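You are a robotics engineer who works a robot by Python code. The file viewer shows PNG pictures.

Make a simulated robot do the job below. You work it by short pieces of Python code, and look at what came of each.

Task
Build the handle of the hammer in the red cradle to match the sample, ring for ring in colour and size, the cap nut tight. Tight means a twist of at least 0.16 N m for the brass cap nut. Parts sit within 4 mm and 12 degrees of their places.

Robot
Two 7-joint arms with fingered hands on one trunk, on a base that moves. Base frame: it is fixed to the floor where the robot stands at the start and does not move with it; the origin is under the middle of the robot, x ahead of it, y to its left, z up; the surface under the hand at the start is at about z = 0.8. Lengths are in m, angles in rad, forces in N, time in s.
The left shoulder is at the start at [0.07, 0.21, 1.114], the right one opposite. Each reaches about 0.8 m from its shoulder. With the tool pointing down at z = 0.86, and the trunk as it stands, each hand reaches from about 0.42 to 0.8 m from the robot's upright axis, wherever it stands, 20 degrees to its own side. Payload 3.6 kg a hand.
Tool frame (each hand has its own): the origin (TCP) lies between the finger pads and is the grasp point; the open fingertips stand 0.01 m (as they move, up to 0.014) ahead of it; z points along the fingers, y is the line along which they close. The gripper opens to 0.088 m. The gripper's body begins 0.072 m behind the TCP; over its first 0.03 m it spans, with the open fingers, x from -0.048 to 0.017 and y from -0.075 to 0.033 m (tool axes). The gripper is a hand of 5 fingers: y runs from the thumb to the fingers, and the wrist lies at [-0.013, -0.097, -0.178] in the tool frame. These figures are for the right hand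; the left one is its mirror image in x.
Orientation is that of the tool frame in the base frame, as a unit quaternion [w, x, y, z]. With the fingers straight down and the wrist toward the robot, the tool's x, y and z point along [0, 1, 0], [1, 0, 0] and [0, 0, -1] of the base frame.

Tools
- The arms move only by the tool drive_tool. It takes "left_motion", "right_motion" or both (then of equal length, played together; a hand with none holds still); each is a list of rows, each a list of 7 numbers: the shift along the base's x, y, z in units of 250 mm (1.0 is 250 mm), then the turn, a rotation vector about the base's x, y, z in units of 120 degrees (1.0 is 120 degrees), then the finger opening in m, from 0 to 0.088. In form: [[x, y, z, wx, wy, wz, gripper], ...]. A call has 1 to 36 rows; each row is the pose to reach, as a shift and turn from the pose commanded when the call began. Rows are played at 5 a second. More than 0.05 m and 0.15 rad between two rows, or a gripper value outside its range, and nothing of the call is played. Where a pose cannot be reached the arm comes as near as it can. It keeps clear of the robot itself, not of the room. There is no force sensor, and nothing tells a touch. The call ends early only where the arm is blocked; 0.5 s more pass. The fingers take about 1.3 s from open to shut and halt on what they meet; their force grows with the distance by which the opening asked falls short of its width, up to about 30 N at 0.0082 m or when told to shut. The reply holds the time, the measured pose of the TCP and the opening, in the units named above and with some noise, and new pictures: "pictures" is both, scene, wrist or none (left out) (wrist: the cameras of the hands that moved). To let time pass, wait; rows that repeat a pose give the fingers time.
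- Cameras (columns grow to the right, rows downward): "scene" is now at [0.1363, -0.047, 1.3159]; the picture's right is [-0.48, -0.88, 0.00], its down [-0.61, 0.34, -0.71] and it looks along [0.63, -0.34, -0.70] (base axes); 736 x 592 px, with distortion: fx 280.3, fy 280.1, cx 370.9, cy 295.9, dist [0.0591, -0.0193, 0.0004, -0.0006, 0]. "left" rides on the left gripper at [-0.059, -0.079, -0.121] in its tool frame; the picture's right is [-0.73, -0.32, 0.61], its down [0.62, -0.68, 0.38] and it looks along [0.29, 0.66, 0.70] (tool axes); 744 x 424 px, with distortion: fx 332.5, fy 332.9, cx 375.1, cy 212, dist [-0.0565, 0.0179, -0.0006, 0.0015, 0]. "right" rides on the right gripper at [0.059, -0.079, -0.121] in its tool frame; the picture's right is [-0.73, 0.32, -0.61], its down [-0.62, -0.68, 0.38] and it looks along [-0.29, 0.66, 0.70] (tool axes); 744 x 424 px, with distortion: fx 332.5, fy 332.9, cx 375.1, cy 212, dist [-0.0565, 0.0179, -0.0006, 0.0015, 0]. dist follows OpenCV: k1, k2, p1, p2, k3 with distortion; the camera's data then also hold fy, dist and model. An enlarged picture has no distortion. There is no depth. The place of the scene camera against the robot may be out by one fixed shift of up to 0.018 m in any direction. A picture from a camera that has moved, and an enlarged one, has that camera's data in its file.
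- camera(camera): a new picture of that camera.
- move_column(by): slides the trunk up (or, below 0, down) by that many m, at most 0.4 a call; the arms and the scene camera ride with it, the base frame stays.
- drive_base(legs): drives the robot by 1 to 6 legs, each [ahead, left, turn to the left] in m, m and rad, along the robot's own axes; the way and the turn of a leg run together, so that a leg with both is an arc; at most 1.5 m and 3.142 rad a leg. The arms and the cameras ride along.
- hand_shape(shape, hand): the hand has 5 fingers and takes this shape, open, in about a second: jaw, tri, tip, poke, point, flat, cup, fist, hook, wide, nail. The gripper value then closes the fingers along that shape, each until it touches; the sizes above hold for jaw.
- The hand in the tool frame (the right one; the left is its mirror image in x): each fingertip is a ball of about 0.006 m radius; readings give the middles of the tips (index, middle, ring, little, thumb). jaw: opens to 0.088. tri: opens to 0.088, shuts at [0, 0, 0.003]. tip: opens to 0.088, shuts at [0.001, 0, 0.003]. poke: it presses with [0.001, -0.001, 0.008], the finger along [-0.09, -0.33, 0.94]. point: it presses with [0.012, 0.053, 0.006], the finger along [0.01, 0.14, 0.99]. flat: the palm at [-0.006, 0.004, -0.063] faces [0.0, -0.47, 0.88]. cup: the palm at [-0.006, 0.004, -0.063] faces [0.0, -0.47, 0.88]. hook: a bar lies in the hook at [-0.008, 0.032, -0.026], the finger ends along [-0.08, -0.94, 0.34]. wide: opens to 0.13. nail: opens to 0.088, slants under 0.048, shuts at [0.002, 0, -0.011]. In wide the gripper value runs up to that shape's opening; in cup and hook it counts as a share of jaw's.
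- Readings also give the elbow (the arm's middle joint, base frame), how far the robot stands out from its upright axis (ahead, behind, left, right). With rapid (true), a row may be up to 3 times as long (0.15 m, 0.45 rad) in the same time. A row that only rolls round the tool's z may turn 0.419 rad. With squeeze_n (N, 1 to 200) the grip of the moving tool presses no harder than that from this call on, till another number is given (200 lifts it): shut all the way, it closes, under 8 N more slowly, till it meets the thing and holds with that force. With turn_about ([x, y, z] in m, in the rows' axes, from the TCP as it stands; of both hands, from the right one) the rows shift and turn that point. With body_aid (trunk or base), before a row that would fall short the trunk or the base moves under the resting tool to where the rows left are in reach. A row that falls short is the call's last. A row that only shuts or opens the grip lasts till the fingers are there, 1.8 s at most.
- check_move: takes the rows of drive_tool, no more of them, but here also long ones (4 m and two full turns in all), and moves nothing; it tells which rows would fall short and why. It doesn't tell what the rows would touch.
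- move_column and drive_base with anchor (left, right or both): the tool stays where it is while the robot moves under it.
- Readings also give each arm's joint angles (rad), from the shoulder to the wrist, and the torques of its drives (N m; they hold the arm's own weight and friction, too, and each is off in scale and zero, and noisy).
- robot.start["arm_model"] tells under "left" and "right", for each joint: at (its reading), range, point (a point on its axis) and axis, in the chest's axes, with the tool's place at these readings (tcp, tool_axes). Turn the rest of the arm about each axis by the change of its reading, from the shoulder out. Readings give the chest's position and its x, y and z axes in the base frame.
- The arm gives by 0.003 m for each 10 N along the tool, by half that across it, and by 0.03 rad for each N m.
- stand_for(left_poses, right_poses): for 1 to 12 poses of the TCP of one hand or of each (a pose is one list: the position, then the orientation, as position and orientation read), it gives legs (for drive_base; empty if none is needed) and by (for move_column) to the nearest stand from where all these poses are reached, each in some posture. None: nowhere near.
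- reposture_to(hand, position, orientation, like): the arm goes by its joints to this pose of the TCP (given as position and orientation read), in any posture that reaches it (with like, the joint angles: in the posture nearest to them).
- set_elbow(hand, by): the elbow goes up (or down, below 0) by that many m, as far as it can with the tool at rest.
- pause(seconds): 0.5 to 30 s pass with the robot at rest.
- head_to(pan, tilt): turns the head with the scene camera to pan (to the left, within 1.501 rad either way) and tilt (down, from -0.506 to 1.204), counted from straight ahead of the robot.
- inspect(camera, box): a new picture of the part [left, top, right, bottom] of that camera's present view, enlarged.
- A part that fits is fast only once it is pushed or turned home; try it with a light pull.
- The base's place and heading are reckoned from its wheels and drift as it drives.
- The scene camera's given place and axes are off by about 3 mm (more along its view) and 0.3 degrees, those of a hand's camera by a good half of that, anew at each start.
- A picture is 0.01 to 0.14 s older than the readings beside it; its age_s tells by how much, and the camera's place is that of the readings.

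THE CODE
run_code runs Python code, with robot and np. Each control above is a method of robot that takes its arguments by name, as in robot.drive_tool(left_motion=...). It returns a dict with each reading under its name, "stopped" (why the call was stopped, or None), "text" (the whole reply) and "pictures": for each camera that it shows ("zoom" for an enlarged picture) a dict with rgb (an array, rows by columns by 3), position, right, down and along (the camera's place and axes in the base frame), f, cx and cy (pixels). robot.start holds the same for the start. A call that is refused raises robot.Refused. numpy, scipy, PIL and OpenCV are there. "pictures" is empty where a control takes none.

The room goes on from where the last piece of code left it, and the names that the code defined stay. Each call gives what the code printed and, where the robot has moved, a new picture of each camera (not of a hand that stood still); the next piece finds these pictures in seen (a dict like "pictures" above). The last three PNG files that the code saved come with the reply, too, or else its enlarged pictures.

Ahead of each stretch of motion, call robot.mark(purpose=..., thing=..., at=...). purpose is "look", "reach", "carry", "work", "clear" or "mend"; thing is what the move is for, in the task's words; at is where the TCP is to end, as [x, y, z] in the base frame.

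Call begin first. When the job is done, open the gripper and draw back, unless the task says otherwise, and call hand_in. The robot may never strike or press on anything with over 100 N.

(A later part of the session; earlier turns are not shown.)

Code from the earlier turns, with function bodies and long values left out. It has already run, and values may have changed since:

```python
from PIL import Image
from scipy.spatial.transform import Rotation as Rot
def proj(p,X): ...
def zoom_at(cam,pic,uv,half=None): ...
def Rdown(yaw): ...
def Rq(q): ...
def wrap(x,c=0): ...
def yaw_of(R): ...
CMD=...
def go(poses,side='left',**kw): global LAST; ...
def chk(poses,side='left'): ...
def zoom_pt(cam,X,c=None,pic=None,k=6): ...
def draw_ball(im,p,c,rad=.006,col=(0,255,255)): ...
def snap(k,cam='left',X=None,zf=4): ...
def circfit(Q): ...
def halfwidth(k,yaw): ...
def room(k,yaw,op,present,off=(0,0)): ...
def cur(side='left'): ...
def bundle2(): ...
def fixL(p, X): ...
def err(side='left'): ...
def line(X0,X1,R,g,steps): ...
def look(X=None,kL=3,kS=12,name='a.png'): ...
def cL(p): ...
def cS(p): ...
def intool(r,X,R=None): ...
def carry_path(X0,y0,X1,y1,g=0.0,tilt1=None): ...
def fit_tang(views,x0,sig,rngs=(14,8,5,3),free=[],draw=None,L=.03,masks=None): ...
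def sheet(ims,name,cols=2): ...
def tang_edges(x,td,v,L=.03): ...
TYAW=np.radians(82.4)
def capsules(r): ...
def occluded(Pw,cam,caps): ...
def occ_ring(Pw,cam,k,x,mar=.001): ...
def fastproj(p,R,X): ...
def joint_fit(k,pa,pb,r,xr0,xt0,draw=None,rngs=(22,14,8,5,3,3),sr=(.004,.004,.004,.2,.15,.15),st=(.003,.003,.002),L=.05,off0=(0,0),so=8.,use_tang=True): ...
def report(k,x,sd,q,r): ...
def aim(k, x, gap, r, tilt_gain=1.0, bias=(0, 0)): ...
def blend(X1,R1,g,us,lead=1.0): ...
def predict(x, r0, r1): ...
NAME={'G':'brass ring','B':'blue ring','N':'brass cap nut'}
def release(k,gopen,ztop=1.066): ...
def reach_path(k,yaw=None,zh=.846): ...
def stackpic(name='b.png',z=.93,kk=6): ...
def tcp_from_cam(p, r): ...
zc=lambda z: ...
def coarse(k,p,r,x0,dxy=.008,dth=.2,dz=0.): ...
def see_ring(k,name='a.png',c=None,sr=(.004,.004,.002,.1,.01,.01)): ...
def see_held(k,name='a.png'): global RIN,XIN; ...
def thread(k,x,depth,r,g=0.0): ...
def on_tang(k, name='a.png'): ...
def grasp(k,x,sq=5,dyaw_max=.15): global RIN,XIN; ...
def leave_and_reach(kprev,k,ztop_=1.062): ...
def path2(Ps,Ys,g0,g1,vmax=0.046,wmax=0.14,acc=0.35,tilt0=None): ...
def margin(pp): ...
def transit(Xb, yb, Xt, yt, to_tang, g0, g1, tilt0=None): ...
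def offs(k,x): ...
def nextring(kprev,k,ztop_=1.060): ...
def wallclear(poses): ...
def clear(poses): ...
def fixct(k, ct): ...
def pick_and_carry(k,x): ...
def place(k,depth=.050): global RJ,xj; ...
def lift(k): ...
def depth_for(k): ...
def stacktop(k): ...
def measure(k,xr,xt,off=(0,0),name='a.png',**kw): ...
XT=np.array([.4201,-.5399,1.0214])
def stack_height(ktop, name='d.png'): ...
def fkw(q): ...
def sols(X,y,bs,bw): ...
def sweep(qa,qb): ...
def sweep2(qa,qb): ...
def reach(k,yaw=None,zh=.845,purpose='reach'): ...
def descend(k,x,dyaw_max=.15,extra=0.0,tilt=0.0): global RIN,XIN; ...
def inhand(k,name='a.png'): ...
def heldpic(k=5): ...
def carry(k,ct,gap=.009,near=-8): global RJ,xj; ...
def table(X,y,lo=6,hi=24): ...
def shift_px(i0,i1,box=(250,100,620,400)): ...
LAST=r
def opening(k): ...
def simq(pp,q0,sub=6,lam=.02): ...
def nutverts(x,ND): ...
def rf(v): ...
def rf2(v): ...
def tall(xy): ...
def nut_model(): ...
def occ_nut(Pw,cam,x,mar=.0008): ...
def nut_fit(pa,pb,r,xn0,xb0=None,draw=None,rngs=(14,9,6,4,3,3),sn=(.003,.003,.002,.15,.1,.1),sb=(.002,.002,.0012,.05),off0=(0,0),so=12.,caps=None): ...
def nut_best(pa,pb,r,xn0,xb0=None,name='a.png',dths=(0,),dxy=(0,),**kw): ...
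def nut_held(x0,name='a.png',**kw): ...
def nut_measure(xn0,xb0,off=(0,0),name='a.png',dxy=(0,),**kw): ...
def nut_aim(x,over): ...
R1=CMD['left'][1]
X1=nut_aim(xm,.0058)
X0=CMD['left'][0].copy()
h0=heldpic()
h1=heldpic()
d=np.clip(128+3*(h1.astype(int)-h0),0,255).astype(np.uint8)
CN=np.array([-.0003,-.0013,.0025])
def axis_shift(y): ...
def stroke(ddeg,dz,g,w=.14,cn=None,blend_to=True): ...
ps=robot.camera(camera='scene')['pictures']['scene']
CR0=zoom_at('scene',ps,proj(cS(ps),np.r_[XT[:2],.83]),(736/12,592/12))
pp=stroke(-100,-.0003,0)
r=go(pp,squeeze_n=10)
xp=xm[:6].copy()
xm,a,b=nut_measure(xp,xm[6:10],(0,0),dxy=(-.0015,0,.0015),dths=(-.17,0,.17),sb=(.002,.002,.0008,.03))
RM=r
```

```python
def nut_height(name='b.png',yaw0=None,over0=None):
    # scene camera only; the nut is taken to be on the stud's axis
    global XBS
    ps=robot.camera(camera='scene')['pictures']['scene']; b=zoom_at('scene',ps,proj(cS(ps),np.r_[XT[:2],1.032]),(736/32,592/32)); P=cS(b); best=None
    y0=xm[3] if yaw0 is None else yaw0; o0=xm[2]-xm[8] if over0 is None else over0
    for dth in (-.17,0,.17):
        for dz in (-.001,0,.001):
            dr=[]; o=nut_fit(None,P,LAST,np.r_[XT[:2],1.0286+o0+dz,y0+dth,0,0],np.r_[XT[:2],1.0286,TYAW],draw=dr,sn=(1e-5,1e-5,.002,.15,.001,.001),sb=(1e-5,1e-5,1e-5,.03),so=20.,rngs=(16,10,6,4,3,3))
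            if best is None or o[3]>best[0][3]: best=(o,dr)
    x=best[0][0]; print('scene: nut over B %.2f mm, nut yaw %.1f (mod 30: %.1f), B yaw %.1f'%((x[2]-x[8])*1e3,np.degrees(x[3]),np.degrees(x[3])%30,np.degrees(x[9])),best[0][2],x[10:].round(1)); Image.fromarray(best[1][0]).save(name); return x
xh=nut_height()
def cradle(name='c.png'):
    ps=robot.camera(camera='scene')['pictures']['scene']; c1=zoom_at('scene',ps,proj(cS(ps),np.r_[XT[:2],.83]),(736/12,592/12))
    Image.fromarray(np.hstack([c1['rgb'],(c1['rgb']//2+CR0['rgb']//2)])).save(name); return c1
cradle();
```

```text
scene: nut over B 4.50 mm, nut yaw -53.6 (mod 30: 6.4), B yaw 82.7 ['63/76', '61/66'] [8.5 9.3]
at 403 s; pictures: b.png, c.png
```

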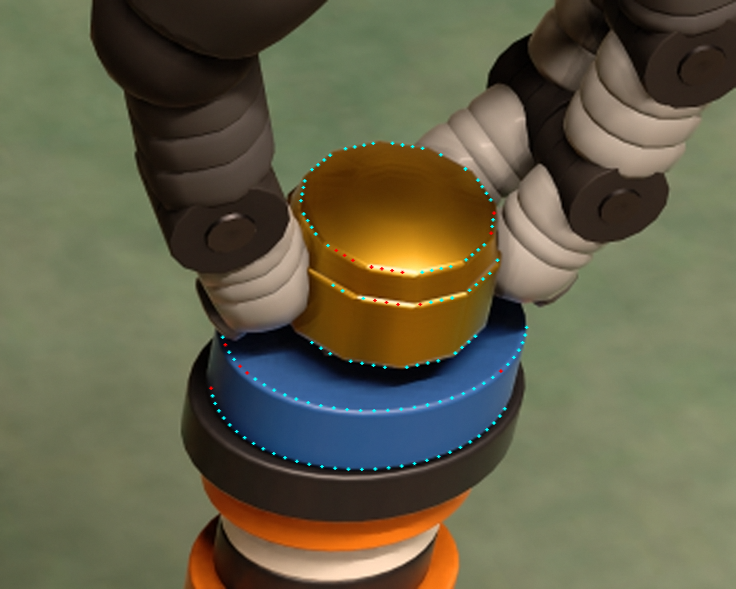

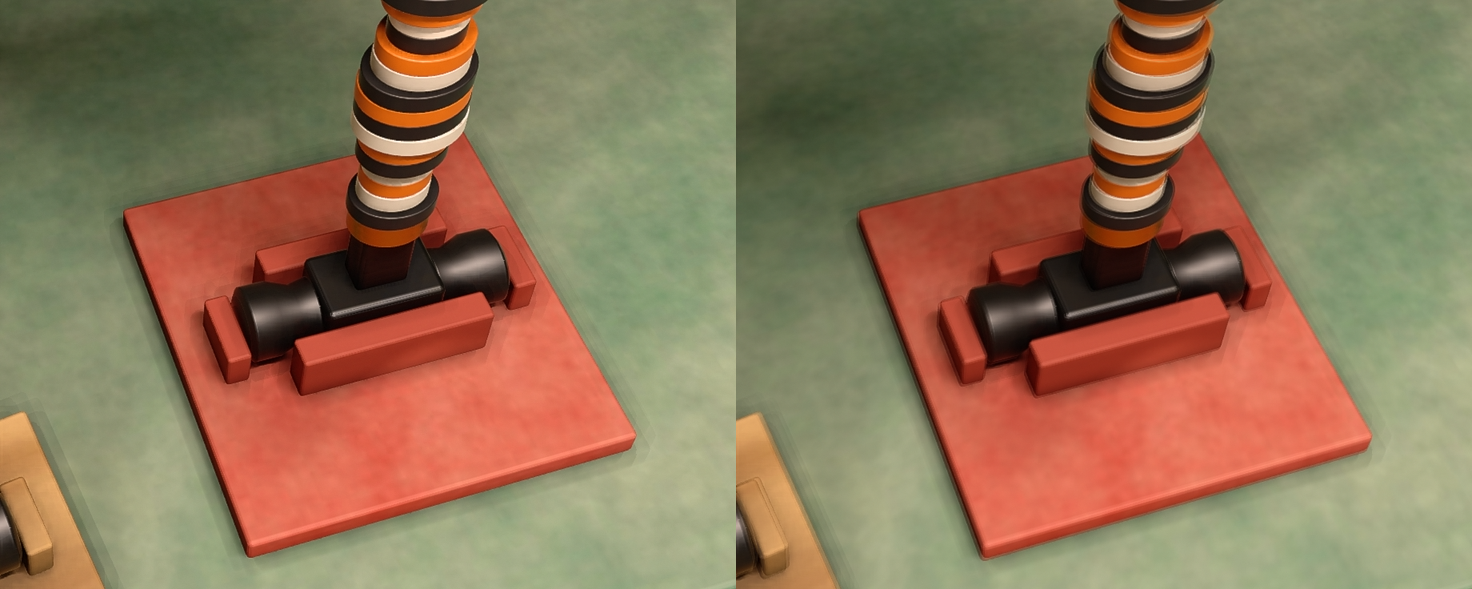

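```python
for d in (-60,-65,-70,-75):
    print(d,chk(stroke(d,-.0002,0)))
pp=stroke(-65,-.0002,0,blend_to=False); print(simq(pp,LAST['left_joint angles']).round(2))
r=go(pp)
print(r['left_joint torques'],r['left_fingertips'][:2],r['left_fingertips'][4])
xh=nut_height(yaw0=xh[3]-np.radians(65),over0=.0042)
a=zoom_pt('left',np.r_[XT[:2],1.035],None,None,4); Image.fromarray(a['rgb']).save('a.png')
```

```text
-60 every row is in reach
-65 every row is in reach
-70 every row is in reach
-75 every row is in reach
[[ 2.    0.77 -2.13  1.87  1.63 -0.56  0.29]
 [ 1.96  0.78 -2.08  1.83  1.75 -0.58  0.08]
 [ 1.9   0.79 -2.    1.78  1.9  -0.64 -0.19]
 [ 1.83  0.79 -1.92  1.71  2.02 -0.72 -0.42]
 [ 1.78  0.77 -1.86  1.65  2.11 -0.81 -0.62]
 [ 1.73  0.75 -1.8   1.58  2.19 -0.91 -0.8 ]
 [ 1.7   0.72 -1.76  1.51  2.24 -1.01 -0.96]
 [ 1.68  0.68 -1.73  1.43  2.29 -1.12 -1.1 ]
 [ 1.66  0.64 -1.71  1.35  2.32 -1.22 -1.23]
 [ 1.66  0.6  -1.71  1.3   2.35 -1.29 -1.32]
 [ 1.66  0.59 -1.72  1.28  2.36 -1.31 -1.35]]
t 405.3 stop None pos [0.4166, -0.5429, 1.039] err mm [-1.1 -0.2  0.8] rot err [-0.0027  0.0038  0.0007] yaw -159.9 gap 0.0168
   q [1.63, 0.592, -1.672, 1.274, 2.325, -1.33, -1.337] elbow [0.4888, -0.2292, 1.2268] chest [-0.0023, -0.1982, 1.2119]
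[16.1, -1.06, 6.2, 0.22, 0.8, 0.04, -0.42] [[-0.0071, 0.0128, 0.003], [0.0065, 0.0105, 0.0025]] [-0.0001, -0.0177, 0.0013]
scene: nut over B 4.35 mm, nut yaw -114.4 (mod 30: 5.6), B yaw 82.1 ['66/82', '51/60'] [2.8 2.4]
at 405 s; pictures: scene, left, b.png, a.png
```

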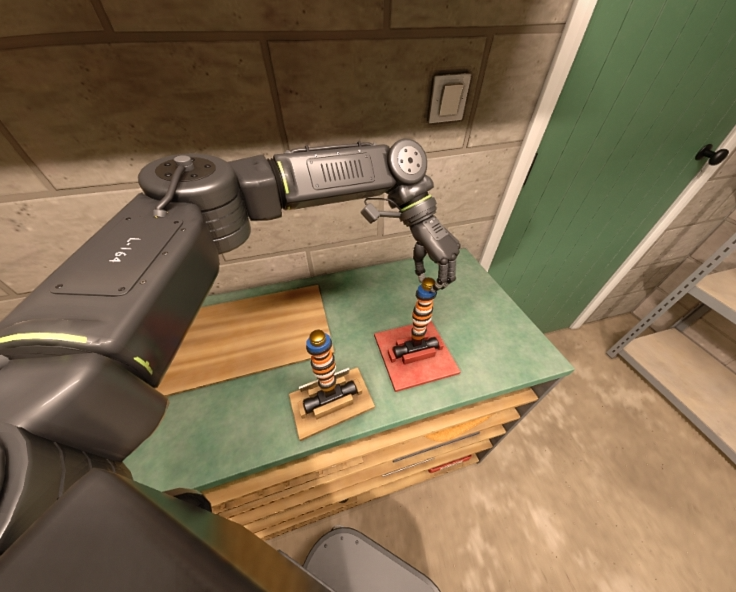

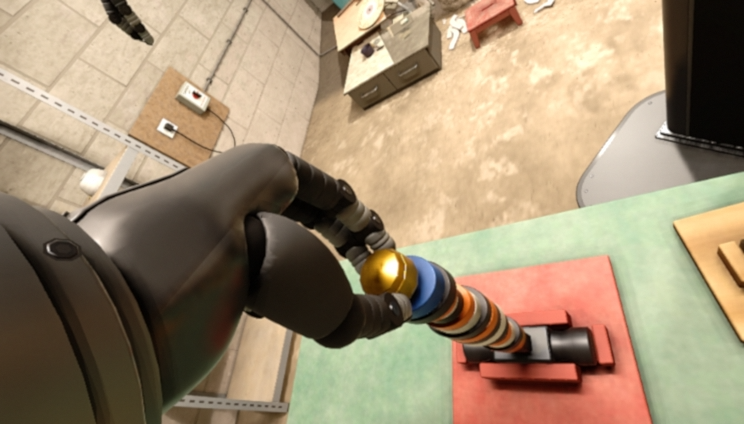

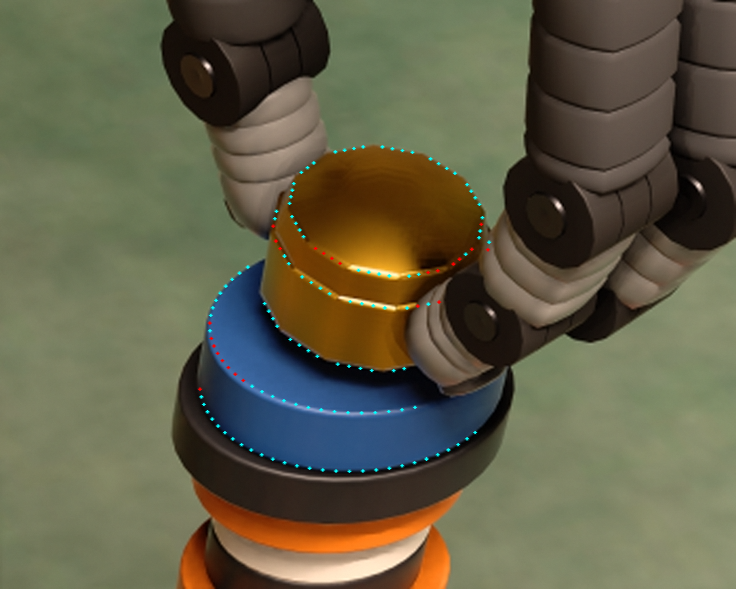

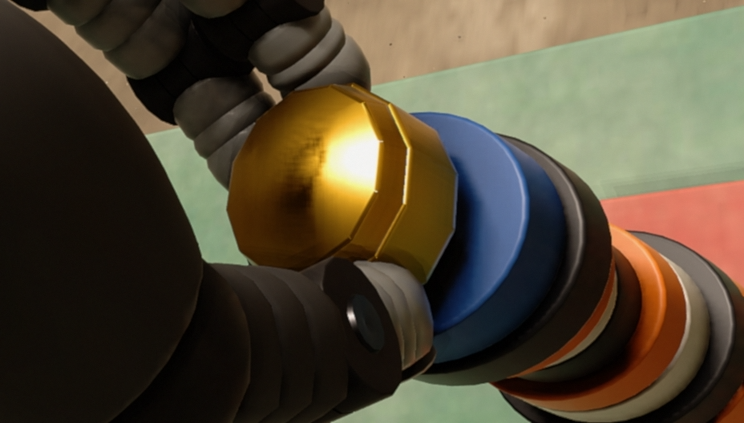

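```python
ps=robot.camera(camera='scene')['pictures']['scene']; b=zoom_at('scene',ps,proj(cS(ps),np.r_[.387,-.3155,1.032]),(736/26,592/26)); P=cS(b); best=None
for yb in (70,82,95,105):
  for dth in (-.17,0,.17):
    for o0 in (0,.002,.004):
        dr=[]; o=nut_fit(None,P,LAST,np.r_[.388,-.3165,1.0286+o0,-.0227+dth,0,0],np.r_[.388,-.3165,1.0286,np.radians(yb)],draw=dr,sn=(1e-5,1e-5,.002,.15,.001,.001),sb=(1e-5,1e-5,1e-5,.1),so=20.,rngs=(22,16,10,6,4,3,3))
        if best is None or o[3]>best[0][3]: best=(o,dr)
x=best[0][0]; print((x[2]-x[8])*1e3,np.degrees(x[[3,9]]),best[0][2],x[10:]); Image.fromarray(best[1][0]).save('a.png')
```

```text
-0.15562188034268232 [-0.0259 89.7746] ['84/92', '83/84'] [-0.0434 -5.1437]
at 405 s; pictures: a.png
```

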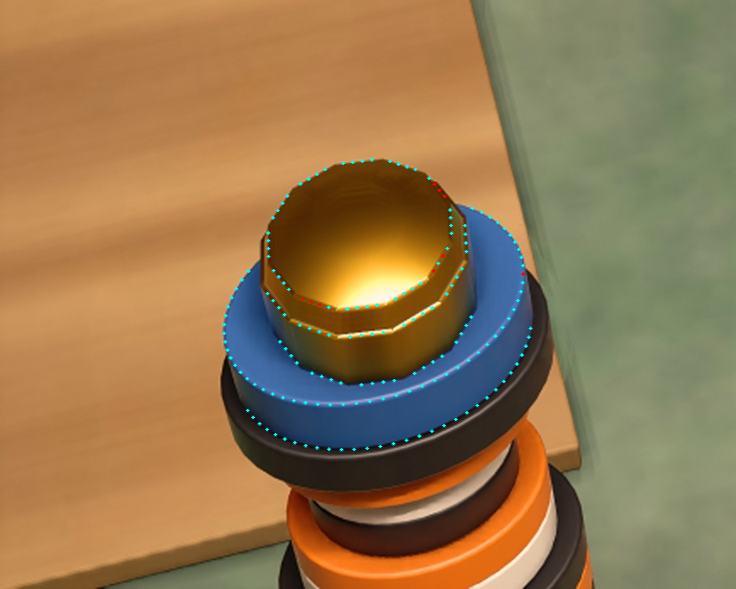

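```python
TN=Rot.from_rotvec([-.03,0,0]).as_matrix(); GO=.037
def rewind(y1deg,z,w=.24,cn=None,T1=None):
    cn=CN if cn is None else cn; T1=TN if T1 is None else T1
    X0,R0=CMD['left']; y0=wrap(yaw_of(R0),-1.4); t0=Rot.from_matrix(Rdown(y0).T@R0).as_rotvec(); t1=Rot.from_matrix(T1).as_rotvec(); A0=X0+R0@cn; y1=np.radians(y1deg)
    L=abs(y1-y0)/w; ta=min(2.5,L/2); T=L+ta; n=int(np.ceil(T)); tk=np.arange(1,n+1)*T/n
    us=np.where(tk<ta,tk**2/(2*ta),np.where(tk>T-ta,L-(T-tk)**2/(2*ta),ta/2+tk-ta))/L; out=[]
    for u in us:
        y=y0+(y1-y0)*u; f=min(1,u*3); R=Rdown(y)@Rot.from_rotvec(t0+(t1-t0)*f).as_matrix()
        A=np.r_[axis_shift(y)+(A0[:2]-axis_shift(y0))*(1-f),A0[2]+(z-cn[2]-A0[2])*f]; out.append((A-R@cn,R,GO))
    return out
X0,R0=CMD['left']; pp=rewind(8,1.042); print(len(pp),chk(pp)); print(simq(pp,LAST['left_joint angles'])[::3].round(2))
robot.mark(purpose='work',thing=NAME['N'],at=[*map(float,XT[:2]),1.042])
r=go([(X0,R0,GO)]); r=go(pp,rapid=True)
xh=nut_height(yaw0=xh[3],over0=.0043)
xm,a,b=nut_measure(np.r_[XT[:2],1.033,xh[3],0,0],np.r_[XT[:2],1.0286,TYAW],dxy=(-.0015,0,.0015),sb=(.002,.002,.0012,.03)); RM=r
pic=robot.camera(camera='left')['pictures']['left']; print('camera in tool',(Rq(r['left_orientation']).T@(xm[:3]-tcp_from_cam(pic,r))*1e3).round(1),r['left_fingertips'][:2],r['left_fingertips'][4])
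```

```text
15 every row is in reach
[[ 1.62  0.61 -1.65  1.3   2.3  -1.3  -1.28]
 [ 1.72  0.78 -1.76  1.65  2.02 -0.86 -0.56]
 [ 1.93  0.77 -2.    1.93  1.3  -0.76  0.75]
 [ 1.95  0.61 -1.99  1.98  1.07 -1.24  1.64]
 [ 2.15  0.25 -2.26  1.78  1.48 -1.38  2.24]]
t 406.8 stop None pos [0.4173, -0.5442, 1.0388] err mm [-0.4 -1.5  0.6] rot err [ 0.0005  0.0015 -0.0022] yaw -160.1 gap 0.0376
   q [1.63, 0.59, -1.674, 1.274, 2.323, -1.33, -1.337] elbow [0.4888, -0.2292, 1.2268] chest [-0.0022, -0.1985, 1.212]
t 410.4 stop None pos [0.422, -0.5404, 1.0419] err mm [ 0.8 -1.  -0.1] rot err [0.0021 0.0004 0.0033] yaw 8.2 gap 0.0378
   q [2.183, 0.157, -2.33, 1.695, 1.644, -1.389, 2.335] elbow [0.3899, -0.2994, 1.3704] chest [-0.0034, -0.1989, 1.2083]
scene: nut over B 4.34 mm, nut yaw -115.3 (mod 30: 4.7), B yaw 82.2 ['90/93', '55/64'] [2.6 1.3]
nut-B: long -0.12 narrow -0.20 mm, over B 4.46 mm; nut yaw -115.6 tilt [-0.3  1.3] sd [0.16 0.12 0.19] ['81/89', '43/53', '77/93', '58/66']
   B [ 0.4201 -0.5396  1.0285] yaw 82.2 scene off [ 3.7 -0.1] nut in tool [ 1.  -2.3  8.9]
camera in tool [-0.6 -2.  10.1] [[-0.0067, 0.0237, 0.0028], [0.0071, 0.0236, 0.0033]] [0.0014, -0.0261, 0.0016]
at 410 s; pictures: scene, left, b.png, a.png
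```

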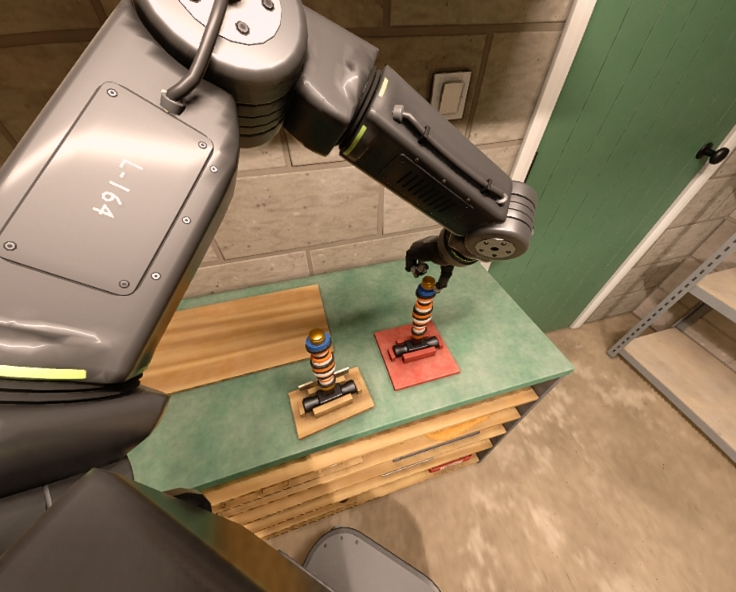

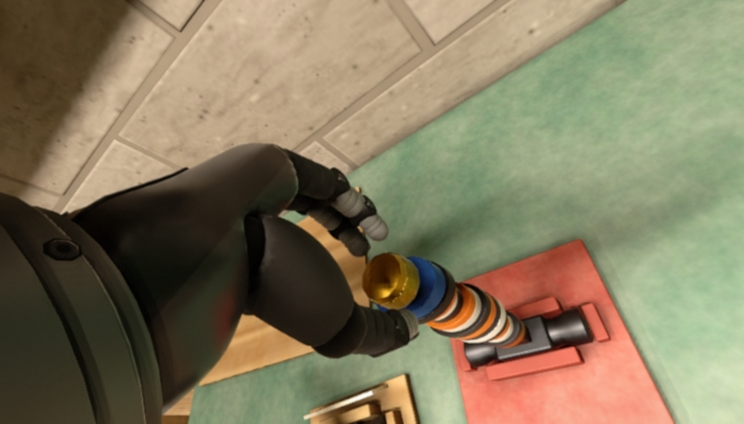

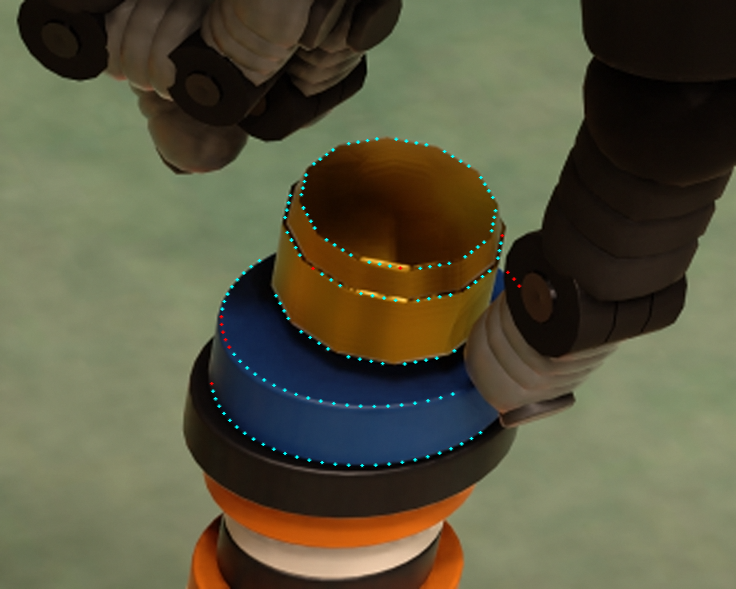

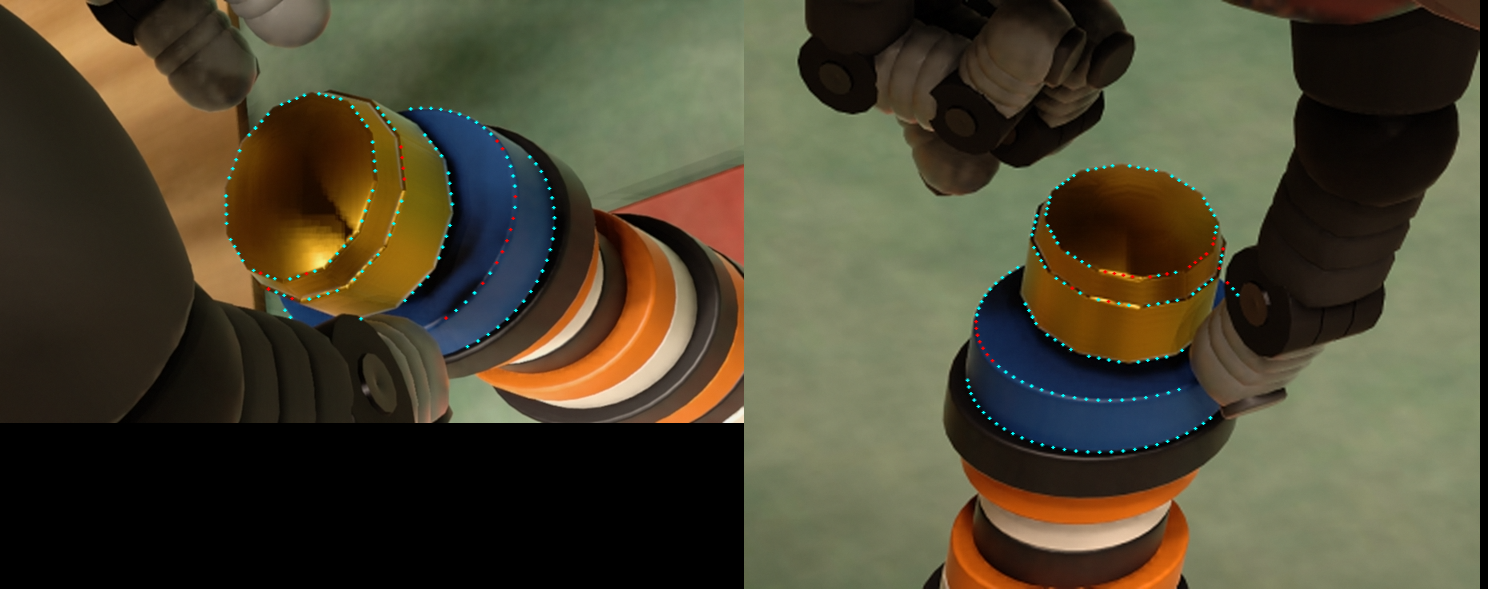

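```python
def heldraw():
    return robot.inspect(camera='left',box=[330,235,454,306])['pictures']['zoom']['rgb']
def turn(ddeg,dz,sq,close=True,**kw):
    X0,R0=CMD['left']; robot.mark(purpose='work',thing=NAME['N'],at=list(map(float,X0+[0,0,dz])))
    if close: r=go([(X0,R0,0.0)],squeeze_n=sq); print('   tips',r['left_fingertips'][:2],r['left_fingertips'][4],'tau',r['left_joint torques'])
    h0=heldraw(); r=go(stroke(ddeg,dz,0,w=.147,**kw),squeeze_n=sq); print('   tips',r['left_fingertips'][:2],r['left_fingertips'][4],'tau',r['left_joint torques'])
    h1=heldraw(); Image.fromarray(np.hstack([h0,h1])).save('a.png'); return r
r=turn(-168,-.0008,10)
xh=nut_height(yaw0=xh[3]-np.radians(165),over0=.0037)
```

```text
t 411.9 stop None pos [0.4221, -0.5405, 1.0417] err mm [ 0.9 -1.1 -0.3] rot err [0.0021 0.0004 0.0033] yaw 8.2 gap 0.0187
   q [2.183, 0.157, -2.33, 1.695, 1.644, -1.389, 2.335] elbow [0.3899, -0.2994, 1.3704] chest [-0.0032, -0.199, 1.2082]
   tips [[-0.0083, 0.0125, 0.0038], [0.0068, 0.0141, 0.0033]] [0.0001, -0.0201, 0.0037] tau [15.64, 0.2, 4.72, -1.98, 0.14, -0.27, -0.34]
t 416.9 stop None pos [0.4175, -0.541, 1.0411] err mm [-0.2  1.7 -0.1] rot err [-0.0012  0.0043  0.0036] yaw -159.8 gap 0.0164
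   q [1.656, 0.6, -1.695, 1.307, 2.313, -1.304, -1.323] elbow [0.487, -0.2248, 1.231] chest [-0.0024, -0.1976, 1.2124]
   tips [[-0.0077, 0.0118, 0.0026], [0.0081, 0.0118, 0.0033]] [-0.0007, -0.0179, 0.0032] tau [18.9, -1.4, 7.6, 0.54, 1.12, 0.58, -0.42]
scene: nut over B 3.95 mm, nut yaw -275.9 (mod 30: 24.1), B yaw 82.0 ['65/68', '50/62'] [ 9.3 -8.8]
at 417 s; pictures: scene, left, a.png, b.png
```

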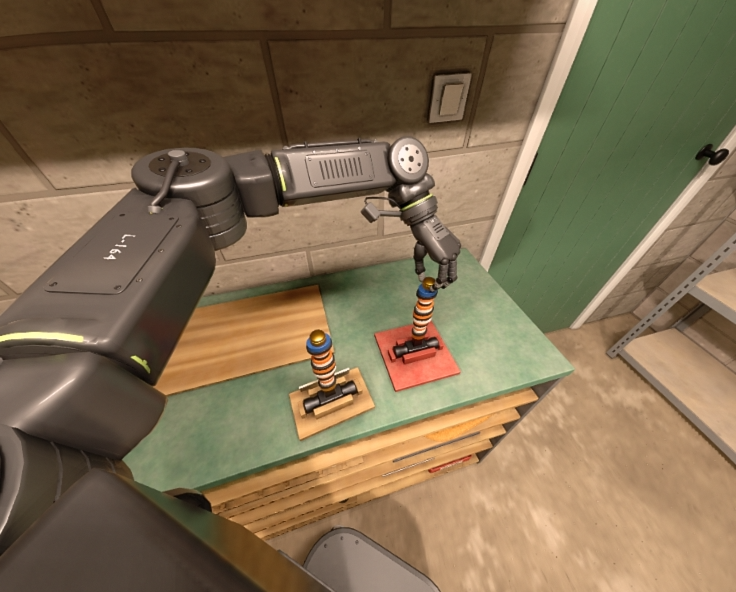

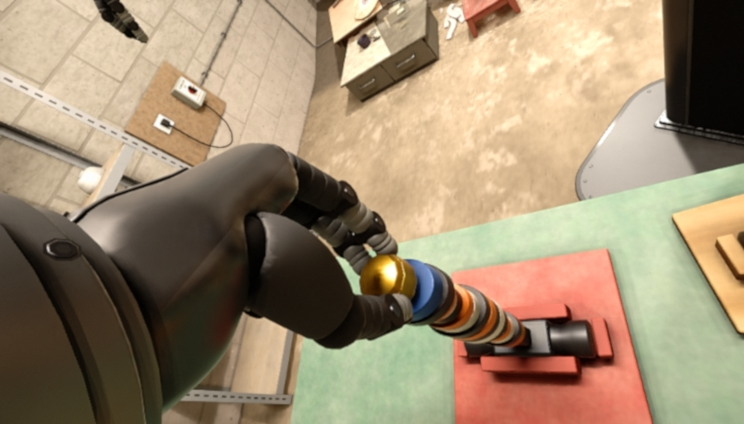

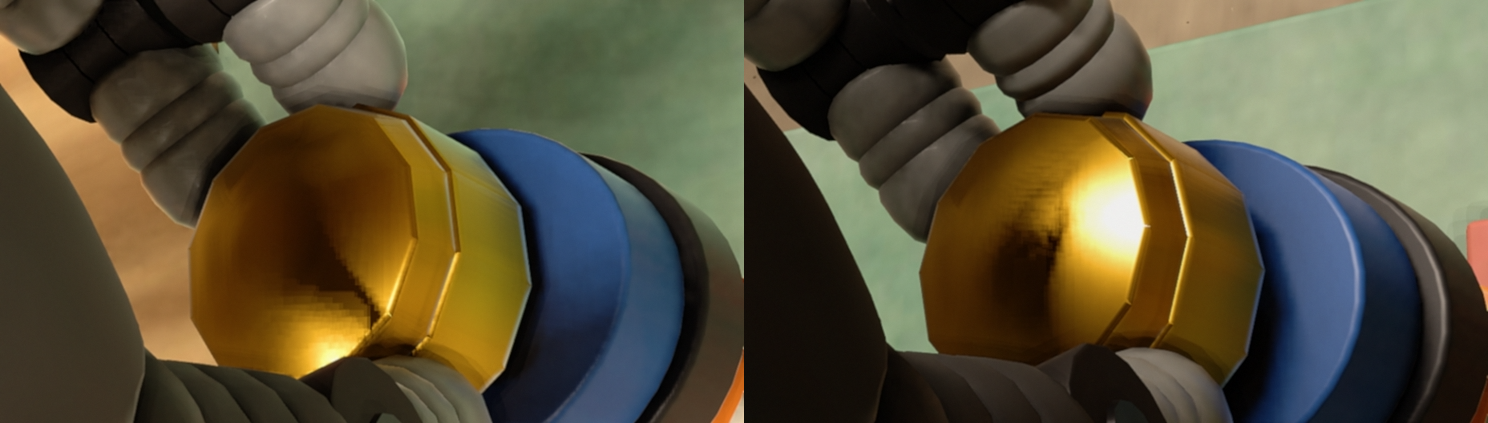

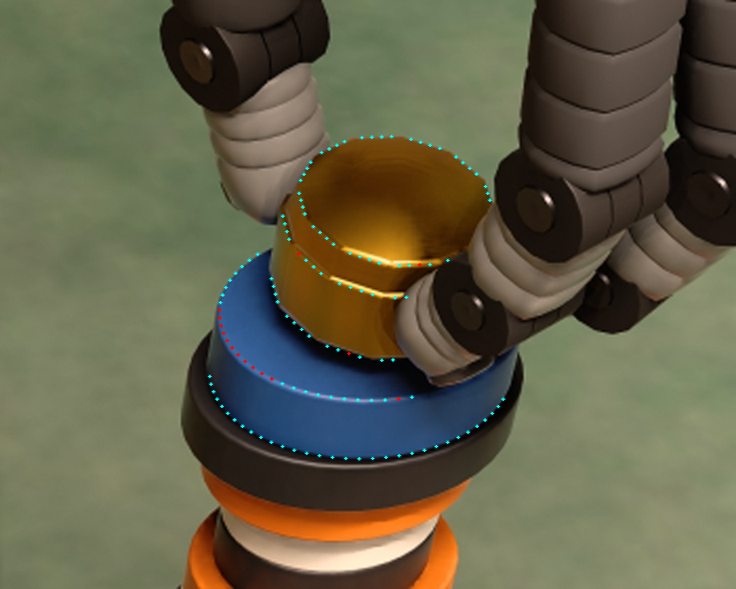

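```python
LOG=[]
def cycle(sq=10,ddeg=-168,zoff=.0088,y1=8):
    global xh
    over=xh[2]-xh[8]; X0,R0=CMD['left']; z=1.0286+over+zoff
    robot.mark(purpose='work',thing=NAME['N'],at=[*map(float,XT[:2]),float(z)])
    pp=rewind(y1,z); r=go([(X0,R0,GO)]+pp,rapid=True)
    x0=nut_height('c.png',yaw0=xh[3],over0=over)
    xm_,a,b=nut_measure(np.r_[XT[:2],1.0286+over,x0[3],0,0],np.r_[XT[:2],1.0286,TYAW],dxy=(-.0015,0,.0015),sb=(.002,.002,.0012,.03),name='c.png')
    pic=robot.camera(camera='left')['pictures']['left']; ct=.5*(Rq(r['left_orientation']).T@(xm_[:3]-tcp_from_cam(pic,r))+intool(r,xm_[:3])); print('   nut in tool',(ct*1e3).round(1))
    if abs(ct[0])>.0025 or abs(ct[1]+.0013)>.003 or not .0075<ct[2]<.0112: print('off centre: not gripping'); xh=x0; return False
    r=turn(ddeg,-.001*abs(ddeg)/168,sq)
    xh=nut_height(yaw0=x0[3]+np.radians(ddeg+7),over0=over-.00043*abs(ddeg)/168); LOG.append((x0[2]-x0[8],xh[2]-xh[8],np.degrees(xh[3]-x0[3])))
    print('== over %.2f -> %.2f, turned %.1f (mod 30)'%(LOG[-1][0]*1e3,LOG[-1][1]*1e3,LOG[-1][2])); return LOG[-1][0]-LOG[-1][1]>.00022 and abs(LOG[-1][2]-ddeg-7)<9
for i in range(2):
    if not cycle(): break
```

```text
t 421.5 stop None pos [0.4205, -0.5385, 1.0413] err mm [-0.7  0.9 -0.1] rot err [ 0.0008 -0.0011  0.0033] yaw 8.2 gap 0.0368
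   q [2.185, 0.152, -2.337, 1.696, 1.646, -1.382, 2.339] elbow [0.3876, -0.2978, 1.3676] chest [-0.0036, -0.1985, 1.2095]
scene: nut over B 3.90 mm, nut yaw -275.1 (mod 30: 24.9), B yaw 82.3 ['86/95', '55/64'] [4.1 1.7]
nut-B: long 0.08 narrow -0.29 mm, over B 4.11 mm; nut yaw -276.1 tilt [0.2 1.4] sd [0.14 0.12 0.15] ['82/92', '44/58', '80/96', '58/66']
   B [ 0.4199 -0.5391  1.0294] yaw 81.8 scene off [6.7 4.2] nut in tool [-0.4 -1.2  7.7]
   nut in tool [-0.5 -1.7  8.8]
t 423.0 stop None pos [0.4209, -0.5383, 1.041] err mm [-0.3  1.1 -0.4] rot err [0.0006 0.0017 0.0005] yaw 8.0 gap 0.0181
   q [2.185, 0.152, -2.339, 1.696, 1.646, -1.382, 2.337] elbow [0.3876, -0.2978, 1.3676] chest [-0.0032, -0.1984, 1.2095]
   tips [[-0.0079, 0.0113, 0.0042], [0.0067, 0.0111, 0.0033]] [0.0003, -0.0212, 0.0022] tau [15.85, 0.42, 5.01, -2.19, 0.11, -0.09, -0.35]
t 427.9 stop None pos [0.4178, -0.5438, 1.0407] err mm [ 0.1 -1.1  0.3] rot err [ 0.0015 -0.0024  0.0035] yaw -159.8 gap 0.0163
   q [1.676, 0.595, -1.717, 1.307, 2.327, -1.3, -1.326] elbow [0.4875, -0.2257, 1.2331] chest [-0.003, -0.1975, 1.2082]
   tips [[-0.0079, 0.0113, 0.0042], [0.0085, 0.0106, 0.0037]] [0.0002, -0.0197, 0.0026] tau [17.1, 0.18, 6.83, -0.18, 0.83, -0.14, -0.44]
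scene: nut over B 3.39 mm, nut yaw -440.7 (mod 30: 9.3), B yaw 81.9 ['68/76', '51/63'] [ 1.2 -4.6]
== over 3.90 -> 3.39, turned -165.6 (mod 30)
t 432.5 stop None pos [0.4199, -0.5406, 1.0415] err mm [-1.3 -1.2  0.7] rot err [ 0.0008 -0.0011  0.0005] yaw 8.0 gap 0.0381
   q [2.182, 0.155, -2.332, 1.698, 1.641, -1.386, 2.34] elbow [0.3886, -0.3004, 1.3686] chest [-0.0031, -0.1985, 1.2087]
scene: nut over B 3.43 mm, nut yaw -439.9 (mod 30: 10.1), B yaw 82.0 ['87/92', '59/68'] [6.3 3. ]
nut-B: long -0.25 narrow -0.37 mm, over B 4.06 mm; nut yaw -440.4 tilt [-0.2  1.2] sd [0.14 0.12 0.17] ['79/92', '44/53', '78/92', '45/70']
   B [ 0.42   -0.5397  1.0291] yaw 82.0 scene off [2.9 7.2] nut in tool [ 0.7 -0.5  8.3]
   nut in tool [-0.1 -1.2  9.2]
t 434.4 stop None pos [0.4204, -0.5384, 1.0406] err mm [-0.8  1.  -0.2] rot err [0.0021 0.0004 0.0005] yaw 8.0 gap 0.0187
   q [2.18, 0.155, -2.334, 1.698, 1.639, -1.386, 2.34] elbow [0.3886, -0.3004, 1.3686] chest [-0.0026, -0.1984, 1.2087]
   tips [[-0.0074, 0.0125, 0.003], [0.0082, 0.0112, 0.0032]] [0.0002, -0.0192, 0.0018] tau [16.7, 0.53, 5.28, -2.34, -0.02, -0.16, -0.31]
t 439.4 stop None pos [0.4168, -0.542, 1.0403] err mm [-0.9  0.7  0.5] rot err [-0.0007  0.0015  0.0036] yaw -159.8 gap 0.0164
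   q [1.665, 0.599, -1.709, 1.309, 2.323, -1.299, -1.328] elbow [0.4868, -0.2244, 1.2302] chest [-0.0026, -0.1984, 1.2089]
   tips [[-0.0074, 0.0125, 0.003], [0.0075, 0.0107, 0.0034]] [-0.0001, -0.0182, 0.002] tau [16.04, -0.46, 6.15, 0.29, 0.76, -0.35, -0.38]
scene: nut over B 2.94 mm, nut yaw -581.1 (mod 30: 18.9), B yaw 81.8 ['64/76', '52/62'] [5.7 2.7]
== over 3.43 -> 2.94, turned -141.2 (mod 30)
at 439 s; pictures: scene, c.png, a.png, b.png
```

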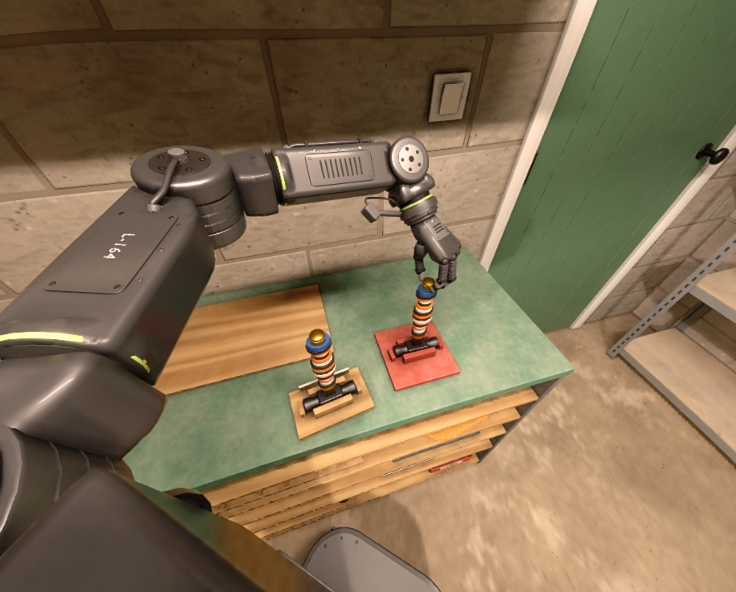

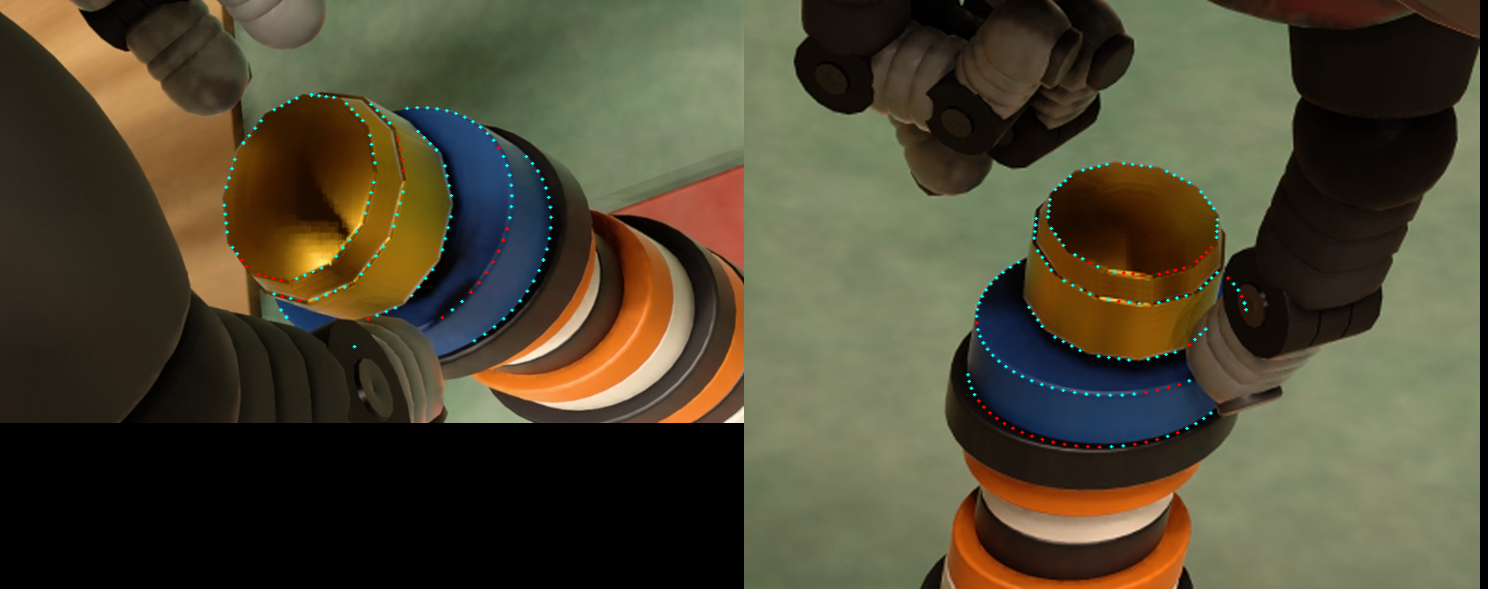

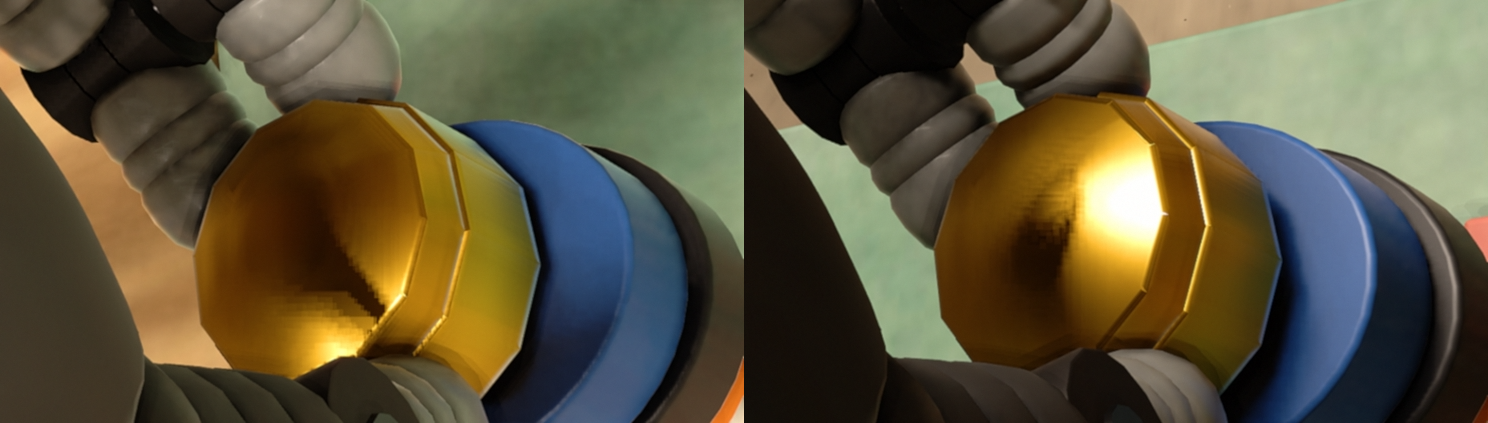

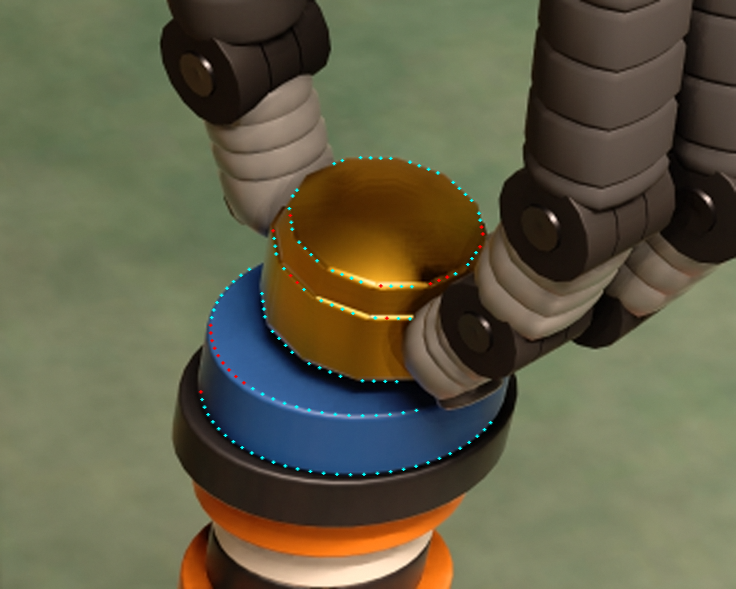

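```python
def cycle(sq=10,ddeg=-168,zoff=.0088,y1=8):
    global xh
    over=xh[2]-xh[8]; X0,R0=CMD['left']; z=1.0286+over+zoff
    robot.mark(purpose='work',thing=NAME['N'],at=[*map(float,XT[:2]),float(z)])
    pp=rewind(y1,z); r=go([(X0,R0,GO)]+pp,rapid=True)
    x0=nut_height('c.png',yaw0=xh[3],over0=over)
    xm_,a,b=nut_measure(np.r_[XT[:2],1.0286+over,x0[3],0,0],np.r_[XT[:2],1.0286,TYAW],dxy=(-.0015,0,.0015),sb=(.002,.002,.0012,.03),name='c.png')
    pic=robot.camera(camera='left')['pictures']['left']; ct=.5*(Rq(r['left_orientation']).T@(xm_[:3]-tcp_from_cam(pic,r))+intool(r,xm_[:3])); print('   nut in tool',(ct*1e3).round(1))
    if abs(ct[0])>.0025 or abs(ct[1]+.0013)>.003 or not .0075<ct[2]<.0112: print('off centre: not gripping'); xh=x0; return False
    r=turn(ddeg,-.0008*abs(ddeg)/168,sq)
    xh=nut_height(yaw0=x0[3]+np.radians(ddeg+2),over0=over-.00047*abs(ddeg)/168); lag=(np.degrees(xh[3]-x0[3])-ddeg+12)%30-12; LOG.append((x0[2]-x0[8],xh[2]-xh[8],lag))
    print('== over %.2f -> %.2f, lag %.1f (mod 30)'%(LOG[-1][0]*1e3,LOG[-1][1]*1e3,lag)); return LOG[-1][0]-LOG[-1][1]>.0003*abs(ddeg)/168 and -7<lag<10
for i in range(3):
    if not cycle(): break
```

```text
t 444.2 stop None pos [0.4215, -0.539, 1.0412] err mm [0.3 0.4 0.8] rot err [ 0.0008 -0.0011 -0.0008] yaw 8.0 gap 0.036
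   q [2.178, 0.159, -2.328, 1.7, 1.634, -1.391, 2.342] elbow [0.3922, -0.297, 1.3681] chest [-0.0031, -0.1985, 1.2083]
scene: nut over B 2.94 mm, nut yaw -578.9 (mod 30: 21.1), B yaw 82.0 ['79/91', '56/63'] [6.4 2.9]
nut-B: long -0.01 narrow -0.23 mm, over B 3.13 mm; nut yaw -579.0 tilt [0.2 1.5] sd [0.17 0.13 0.2 ] ['72/85', '39/49', '75/90', '52/62']
   B [ 0.4196 -0.5401  1.0289] yaw 81.9 scene off [1.  2.9] nut in tool [-0.8 -2.5  9.1]
   nut in tool [-1.  -2.4  9.4]
t 445.9 stop None pos [0.4206, -0.5387, 1.0401] err mm [-0.6  0.7 -0.3] rot err [ 0.0009 -0.0011 -0.0023] yaw 7.9 gap 0.0166
   q [2.176, 0.159, -2.328, 1.702, 1.632, -1.391, 2.342] elbow [0.3922, -0.297, 1.3681] chest [-0.0028, -0.1987, 1.2083]
   tips [[-0.0084, 0.0119, 0.004], [0.0066, 0.0119, 0.0034]] [-0.0003, -0.0186, 0.0023] tau [16.42, 1.02, 4.65, -2.13, 0.08, -0.42, -0.36]
t 451.0 stop None pos [0.4177, -0.5427, 1.0399] err mm [0.  0.  0.3] rot err [-0.      0.0059  0.0035] yaw -159.8 gap 0.0166
   q [1.676, 0.599, -1.719, 1.306, 2.337, -1.3, -1.332] elbow [0.4885, -0.2247, 1.2309] chest [-0.0027, -0.1979, 1.2051]
   tips [[-0.0076, 0.0119, 0.0046], [0.0083, 0.013, 0.0028]] [-0.0003, -0.0185, 0.0018] tau [17.13, -1.09, 6.75, -0.17, 0.76, 0.31, -0.42]
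scene: nut over B 2.48 mm, nut yaw -740.1 (mod 30: 9.9), B yaw 81.8 ['68/75', '50/61'] [ 3.3 -2.1]
== over 2.94 -> 2.48, lag 6.8 (mod 30)
t 455.8 stop None pos [0.4203, -0.5405, 1.0403] err mm [-0.9 -1.1  0.4] rot err [-0.0005 -0.0027 -0.0009] yaw 8.0 gap 0.037
   q [2.18, 0.154, -2.334, 1.696, 1.637, -1.386, 2.342] elbow [0.3903, -0.3012, 1.367] chest [-0.0031, -0.1987, 1.2093]
scene: nut over B 2.55 mm, nut yaw -741.7 (mod 30: 8.3), B yaw 81.9 ['86/91', '53/65'] [5.8 2.8]
nut-B: long -0.14 narrow -0.18 mm, over B 2.66 mm; nut yaw -741.6 tilt [-0.4  1.2] sd [0.17 0.13 0.21] ['77/88', '38/48', '76/89', '48/67']
   B [ 0.4187 -0.5392  1.0288] yaw 81.8 scene off [ 3.2 -3.2] nut in tool [ 1.4 -1.9  8.7]
   nut in tool [ 0.6 -2.   8.8]
t 457.3 stop None pos [0.4206, -0.5403, 1.0398] err mm [-0.6 -0.9 -0.1] rot err [ 0.001  -0.004  -0.0008] yaw 8.0 gap 0.0185
   q [2.18, 0.152, -2.334, 1.696, 1.637, -1.384, 2.342] elbow [0.3924, -0.2987, 1.3693] chest [-0.0027, -0.1986, 1.2093]
   tips [[-0.0063, 0.0119, 0.0027], [0.0079, 0.0117, 0.0021]] [-0.0003, -0.0205, 0.0015] tau [15.68, 0.14, 5.16, -2.36, 0.17, -0.24, -0.39]
t 462.3 stop None pos [0.4175, -0.5422, 1.0378] err mm [-0.2  0.5 -1.3] rot err [-0.      0.0059  0.0035] yaw -159.8 gap 0.014
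   q [1.665, 0.599, -1.705, 1.304, 2.325, -1.304, -1.326] elbow [0.4913, -0.2241, 1.2302] chest [-0.0033, -0.1989, 1.2082]
   tips [[-0.0069, 0.0118, 0.004], [0.0084, 0.0099, 0.0047]] [0.0011, -0.019, 0.0027] tau [18.35, -0.44, 7.33, 0.07, 0.8, 0.17, -0.36]
scene: nut over B 2.01 mm, nut yaw -904.0 (mod 30: 26.0), B yaw 82.1 ['64/78', '47/58'] [ 0.8 -3.8]
== over 2.55 -> 2.01, lag 5.7 (mod 30)
t 467.1 stop None pos [0.4208, -0.5385, 1.0389] err mm [-0.4  0.9 -0.5] rot err [-0.002  -0.0013  0.0004] yaw 8.0 gap 0.0369
   q [2.173, 0.161, -2.328, 1.696, 1.628, -1.389, 2.34] elbow [0.3905, -0.2976, 1.3643] chest [-0.0031, -0.1989, 1.2101]
scene: nut over B 2.09 mm, nut yaw -902.8 (mod 30: 27.2), B yaw 82.1 ['83/96', '56/63'] [6.4 3. ]
nut-B: long -0.03 narrow -0.27 mm, over B 2.27 mm; nut yaw -901.8 tilt [-0.   1.4] sd [0.15 0.12 0.16] ['77/86', '41/55', '78/92', '52/65']
   B [ 0.4198 -0.539   1.0288] yaw 81.7 scene off [9.4 0.6] nut in tool [-0.3 -1.6  7.8]
   nut in tool [-0.1 -2.3  8.4]
t 468.6 stop None pos [0.4208, -0.5385, 1.0386] err mm [-0.4  0.9 -0.8] rot err [-0.0007  0.0002 -0.0009] yaw 8.0 gap 0.0169
   q [2.173, 0.161, -2.328, 1.696, 1.628, -1.389, 2.34] elbow [0.3946, -0.2973, 1.3655] chest [-0.0029, -0.1989, 1.2101]
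   tips [[-0.0074, 0.0117, 0.0037], [0.008, 0.0122, 0.0031]] [0.0001, -0.02, 0.0034] tau [15.83, 0.3, 4.88, -2.19, -0.02, -0.27, -0.29]
t 473.5 stop None pos [0.4176, -0.5419, 1.0379] err mm [-0.1  0.8 -0.7] rot err [0.0037 0.0008 0.0007] yaw -160.0 gap 0.0172
   q [1.669, 0.597, -1.712, 1.307, 2.327, -1.302, -1.328] elbow [0.4864, -0.2245, 1.2302] chest [-0.0016, -0.1979, 1.2077]
   tips [[-0.0078, 0.0125, 0.0038], [0.0082, 0.0114, 0.0028]] [-0.0002, -0.0192, 0.0031] tau [18.01, -0.71, 7.41, -0.19, 0.93, 0.21, -0.44]
scene: nut over B 1.55 mm, nut yaw -1066.0 (mod 30: 14.0), B yaw 81.9 ['74/82', '43/55'] [ 1.  -4.2]
== over 2.09 -> 1.55, lag 4.8 (mod 30)
at 473 s; pictures: scene, c.png, a.png, b.png
```

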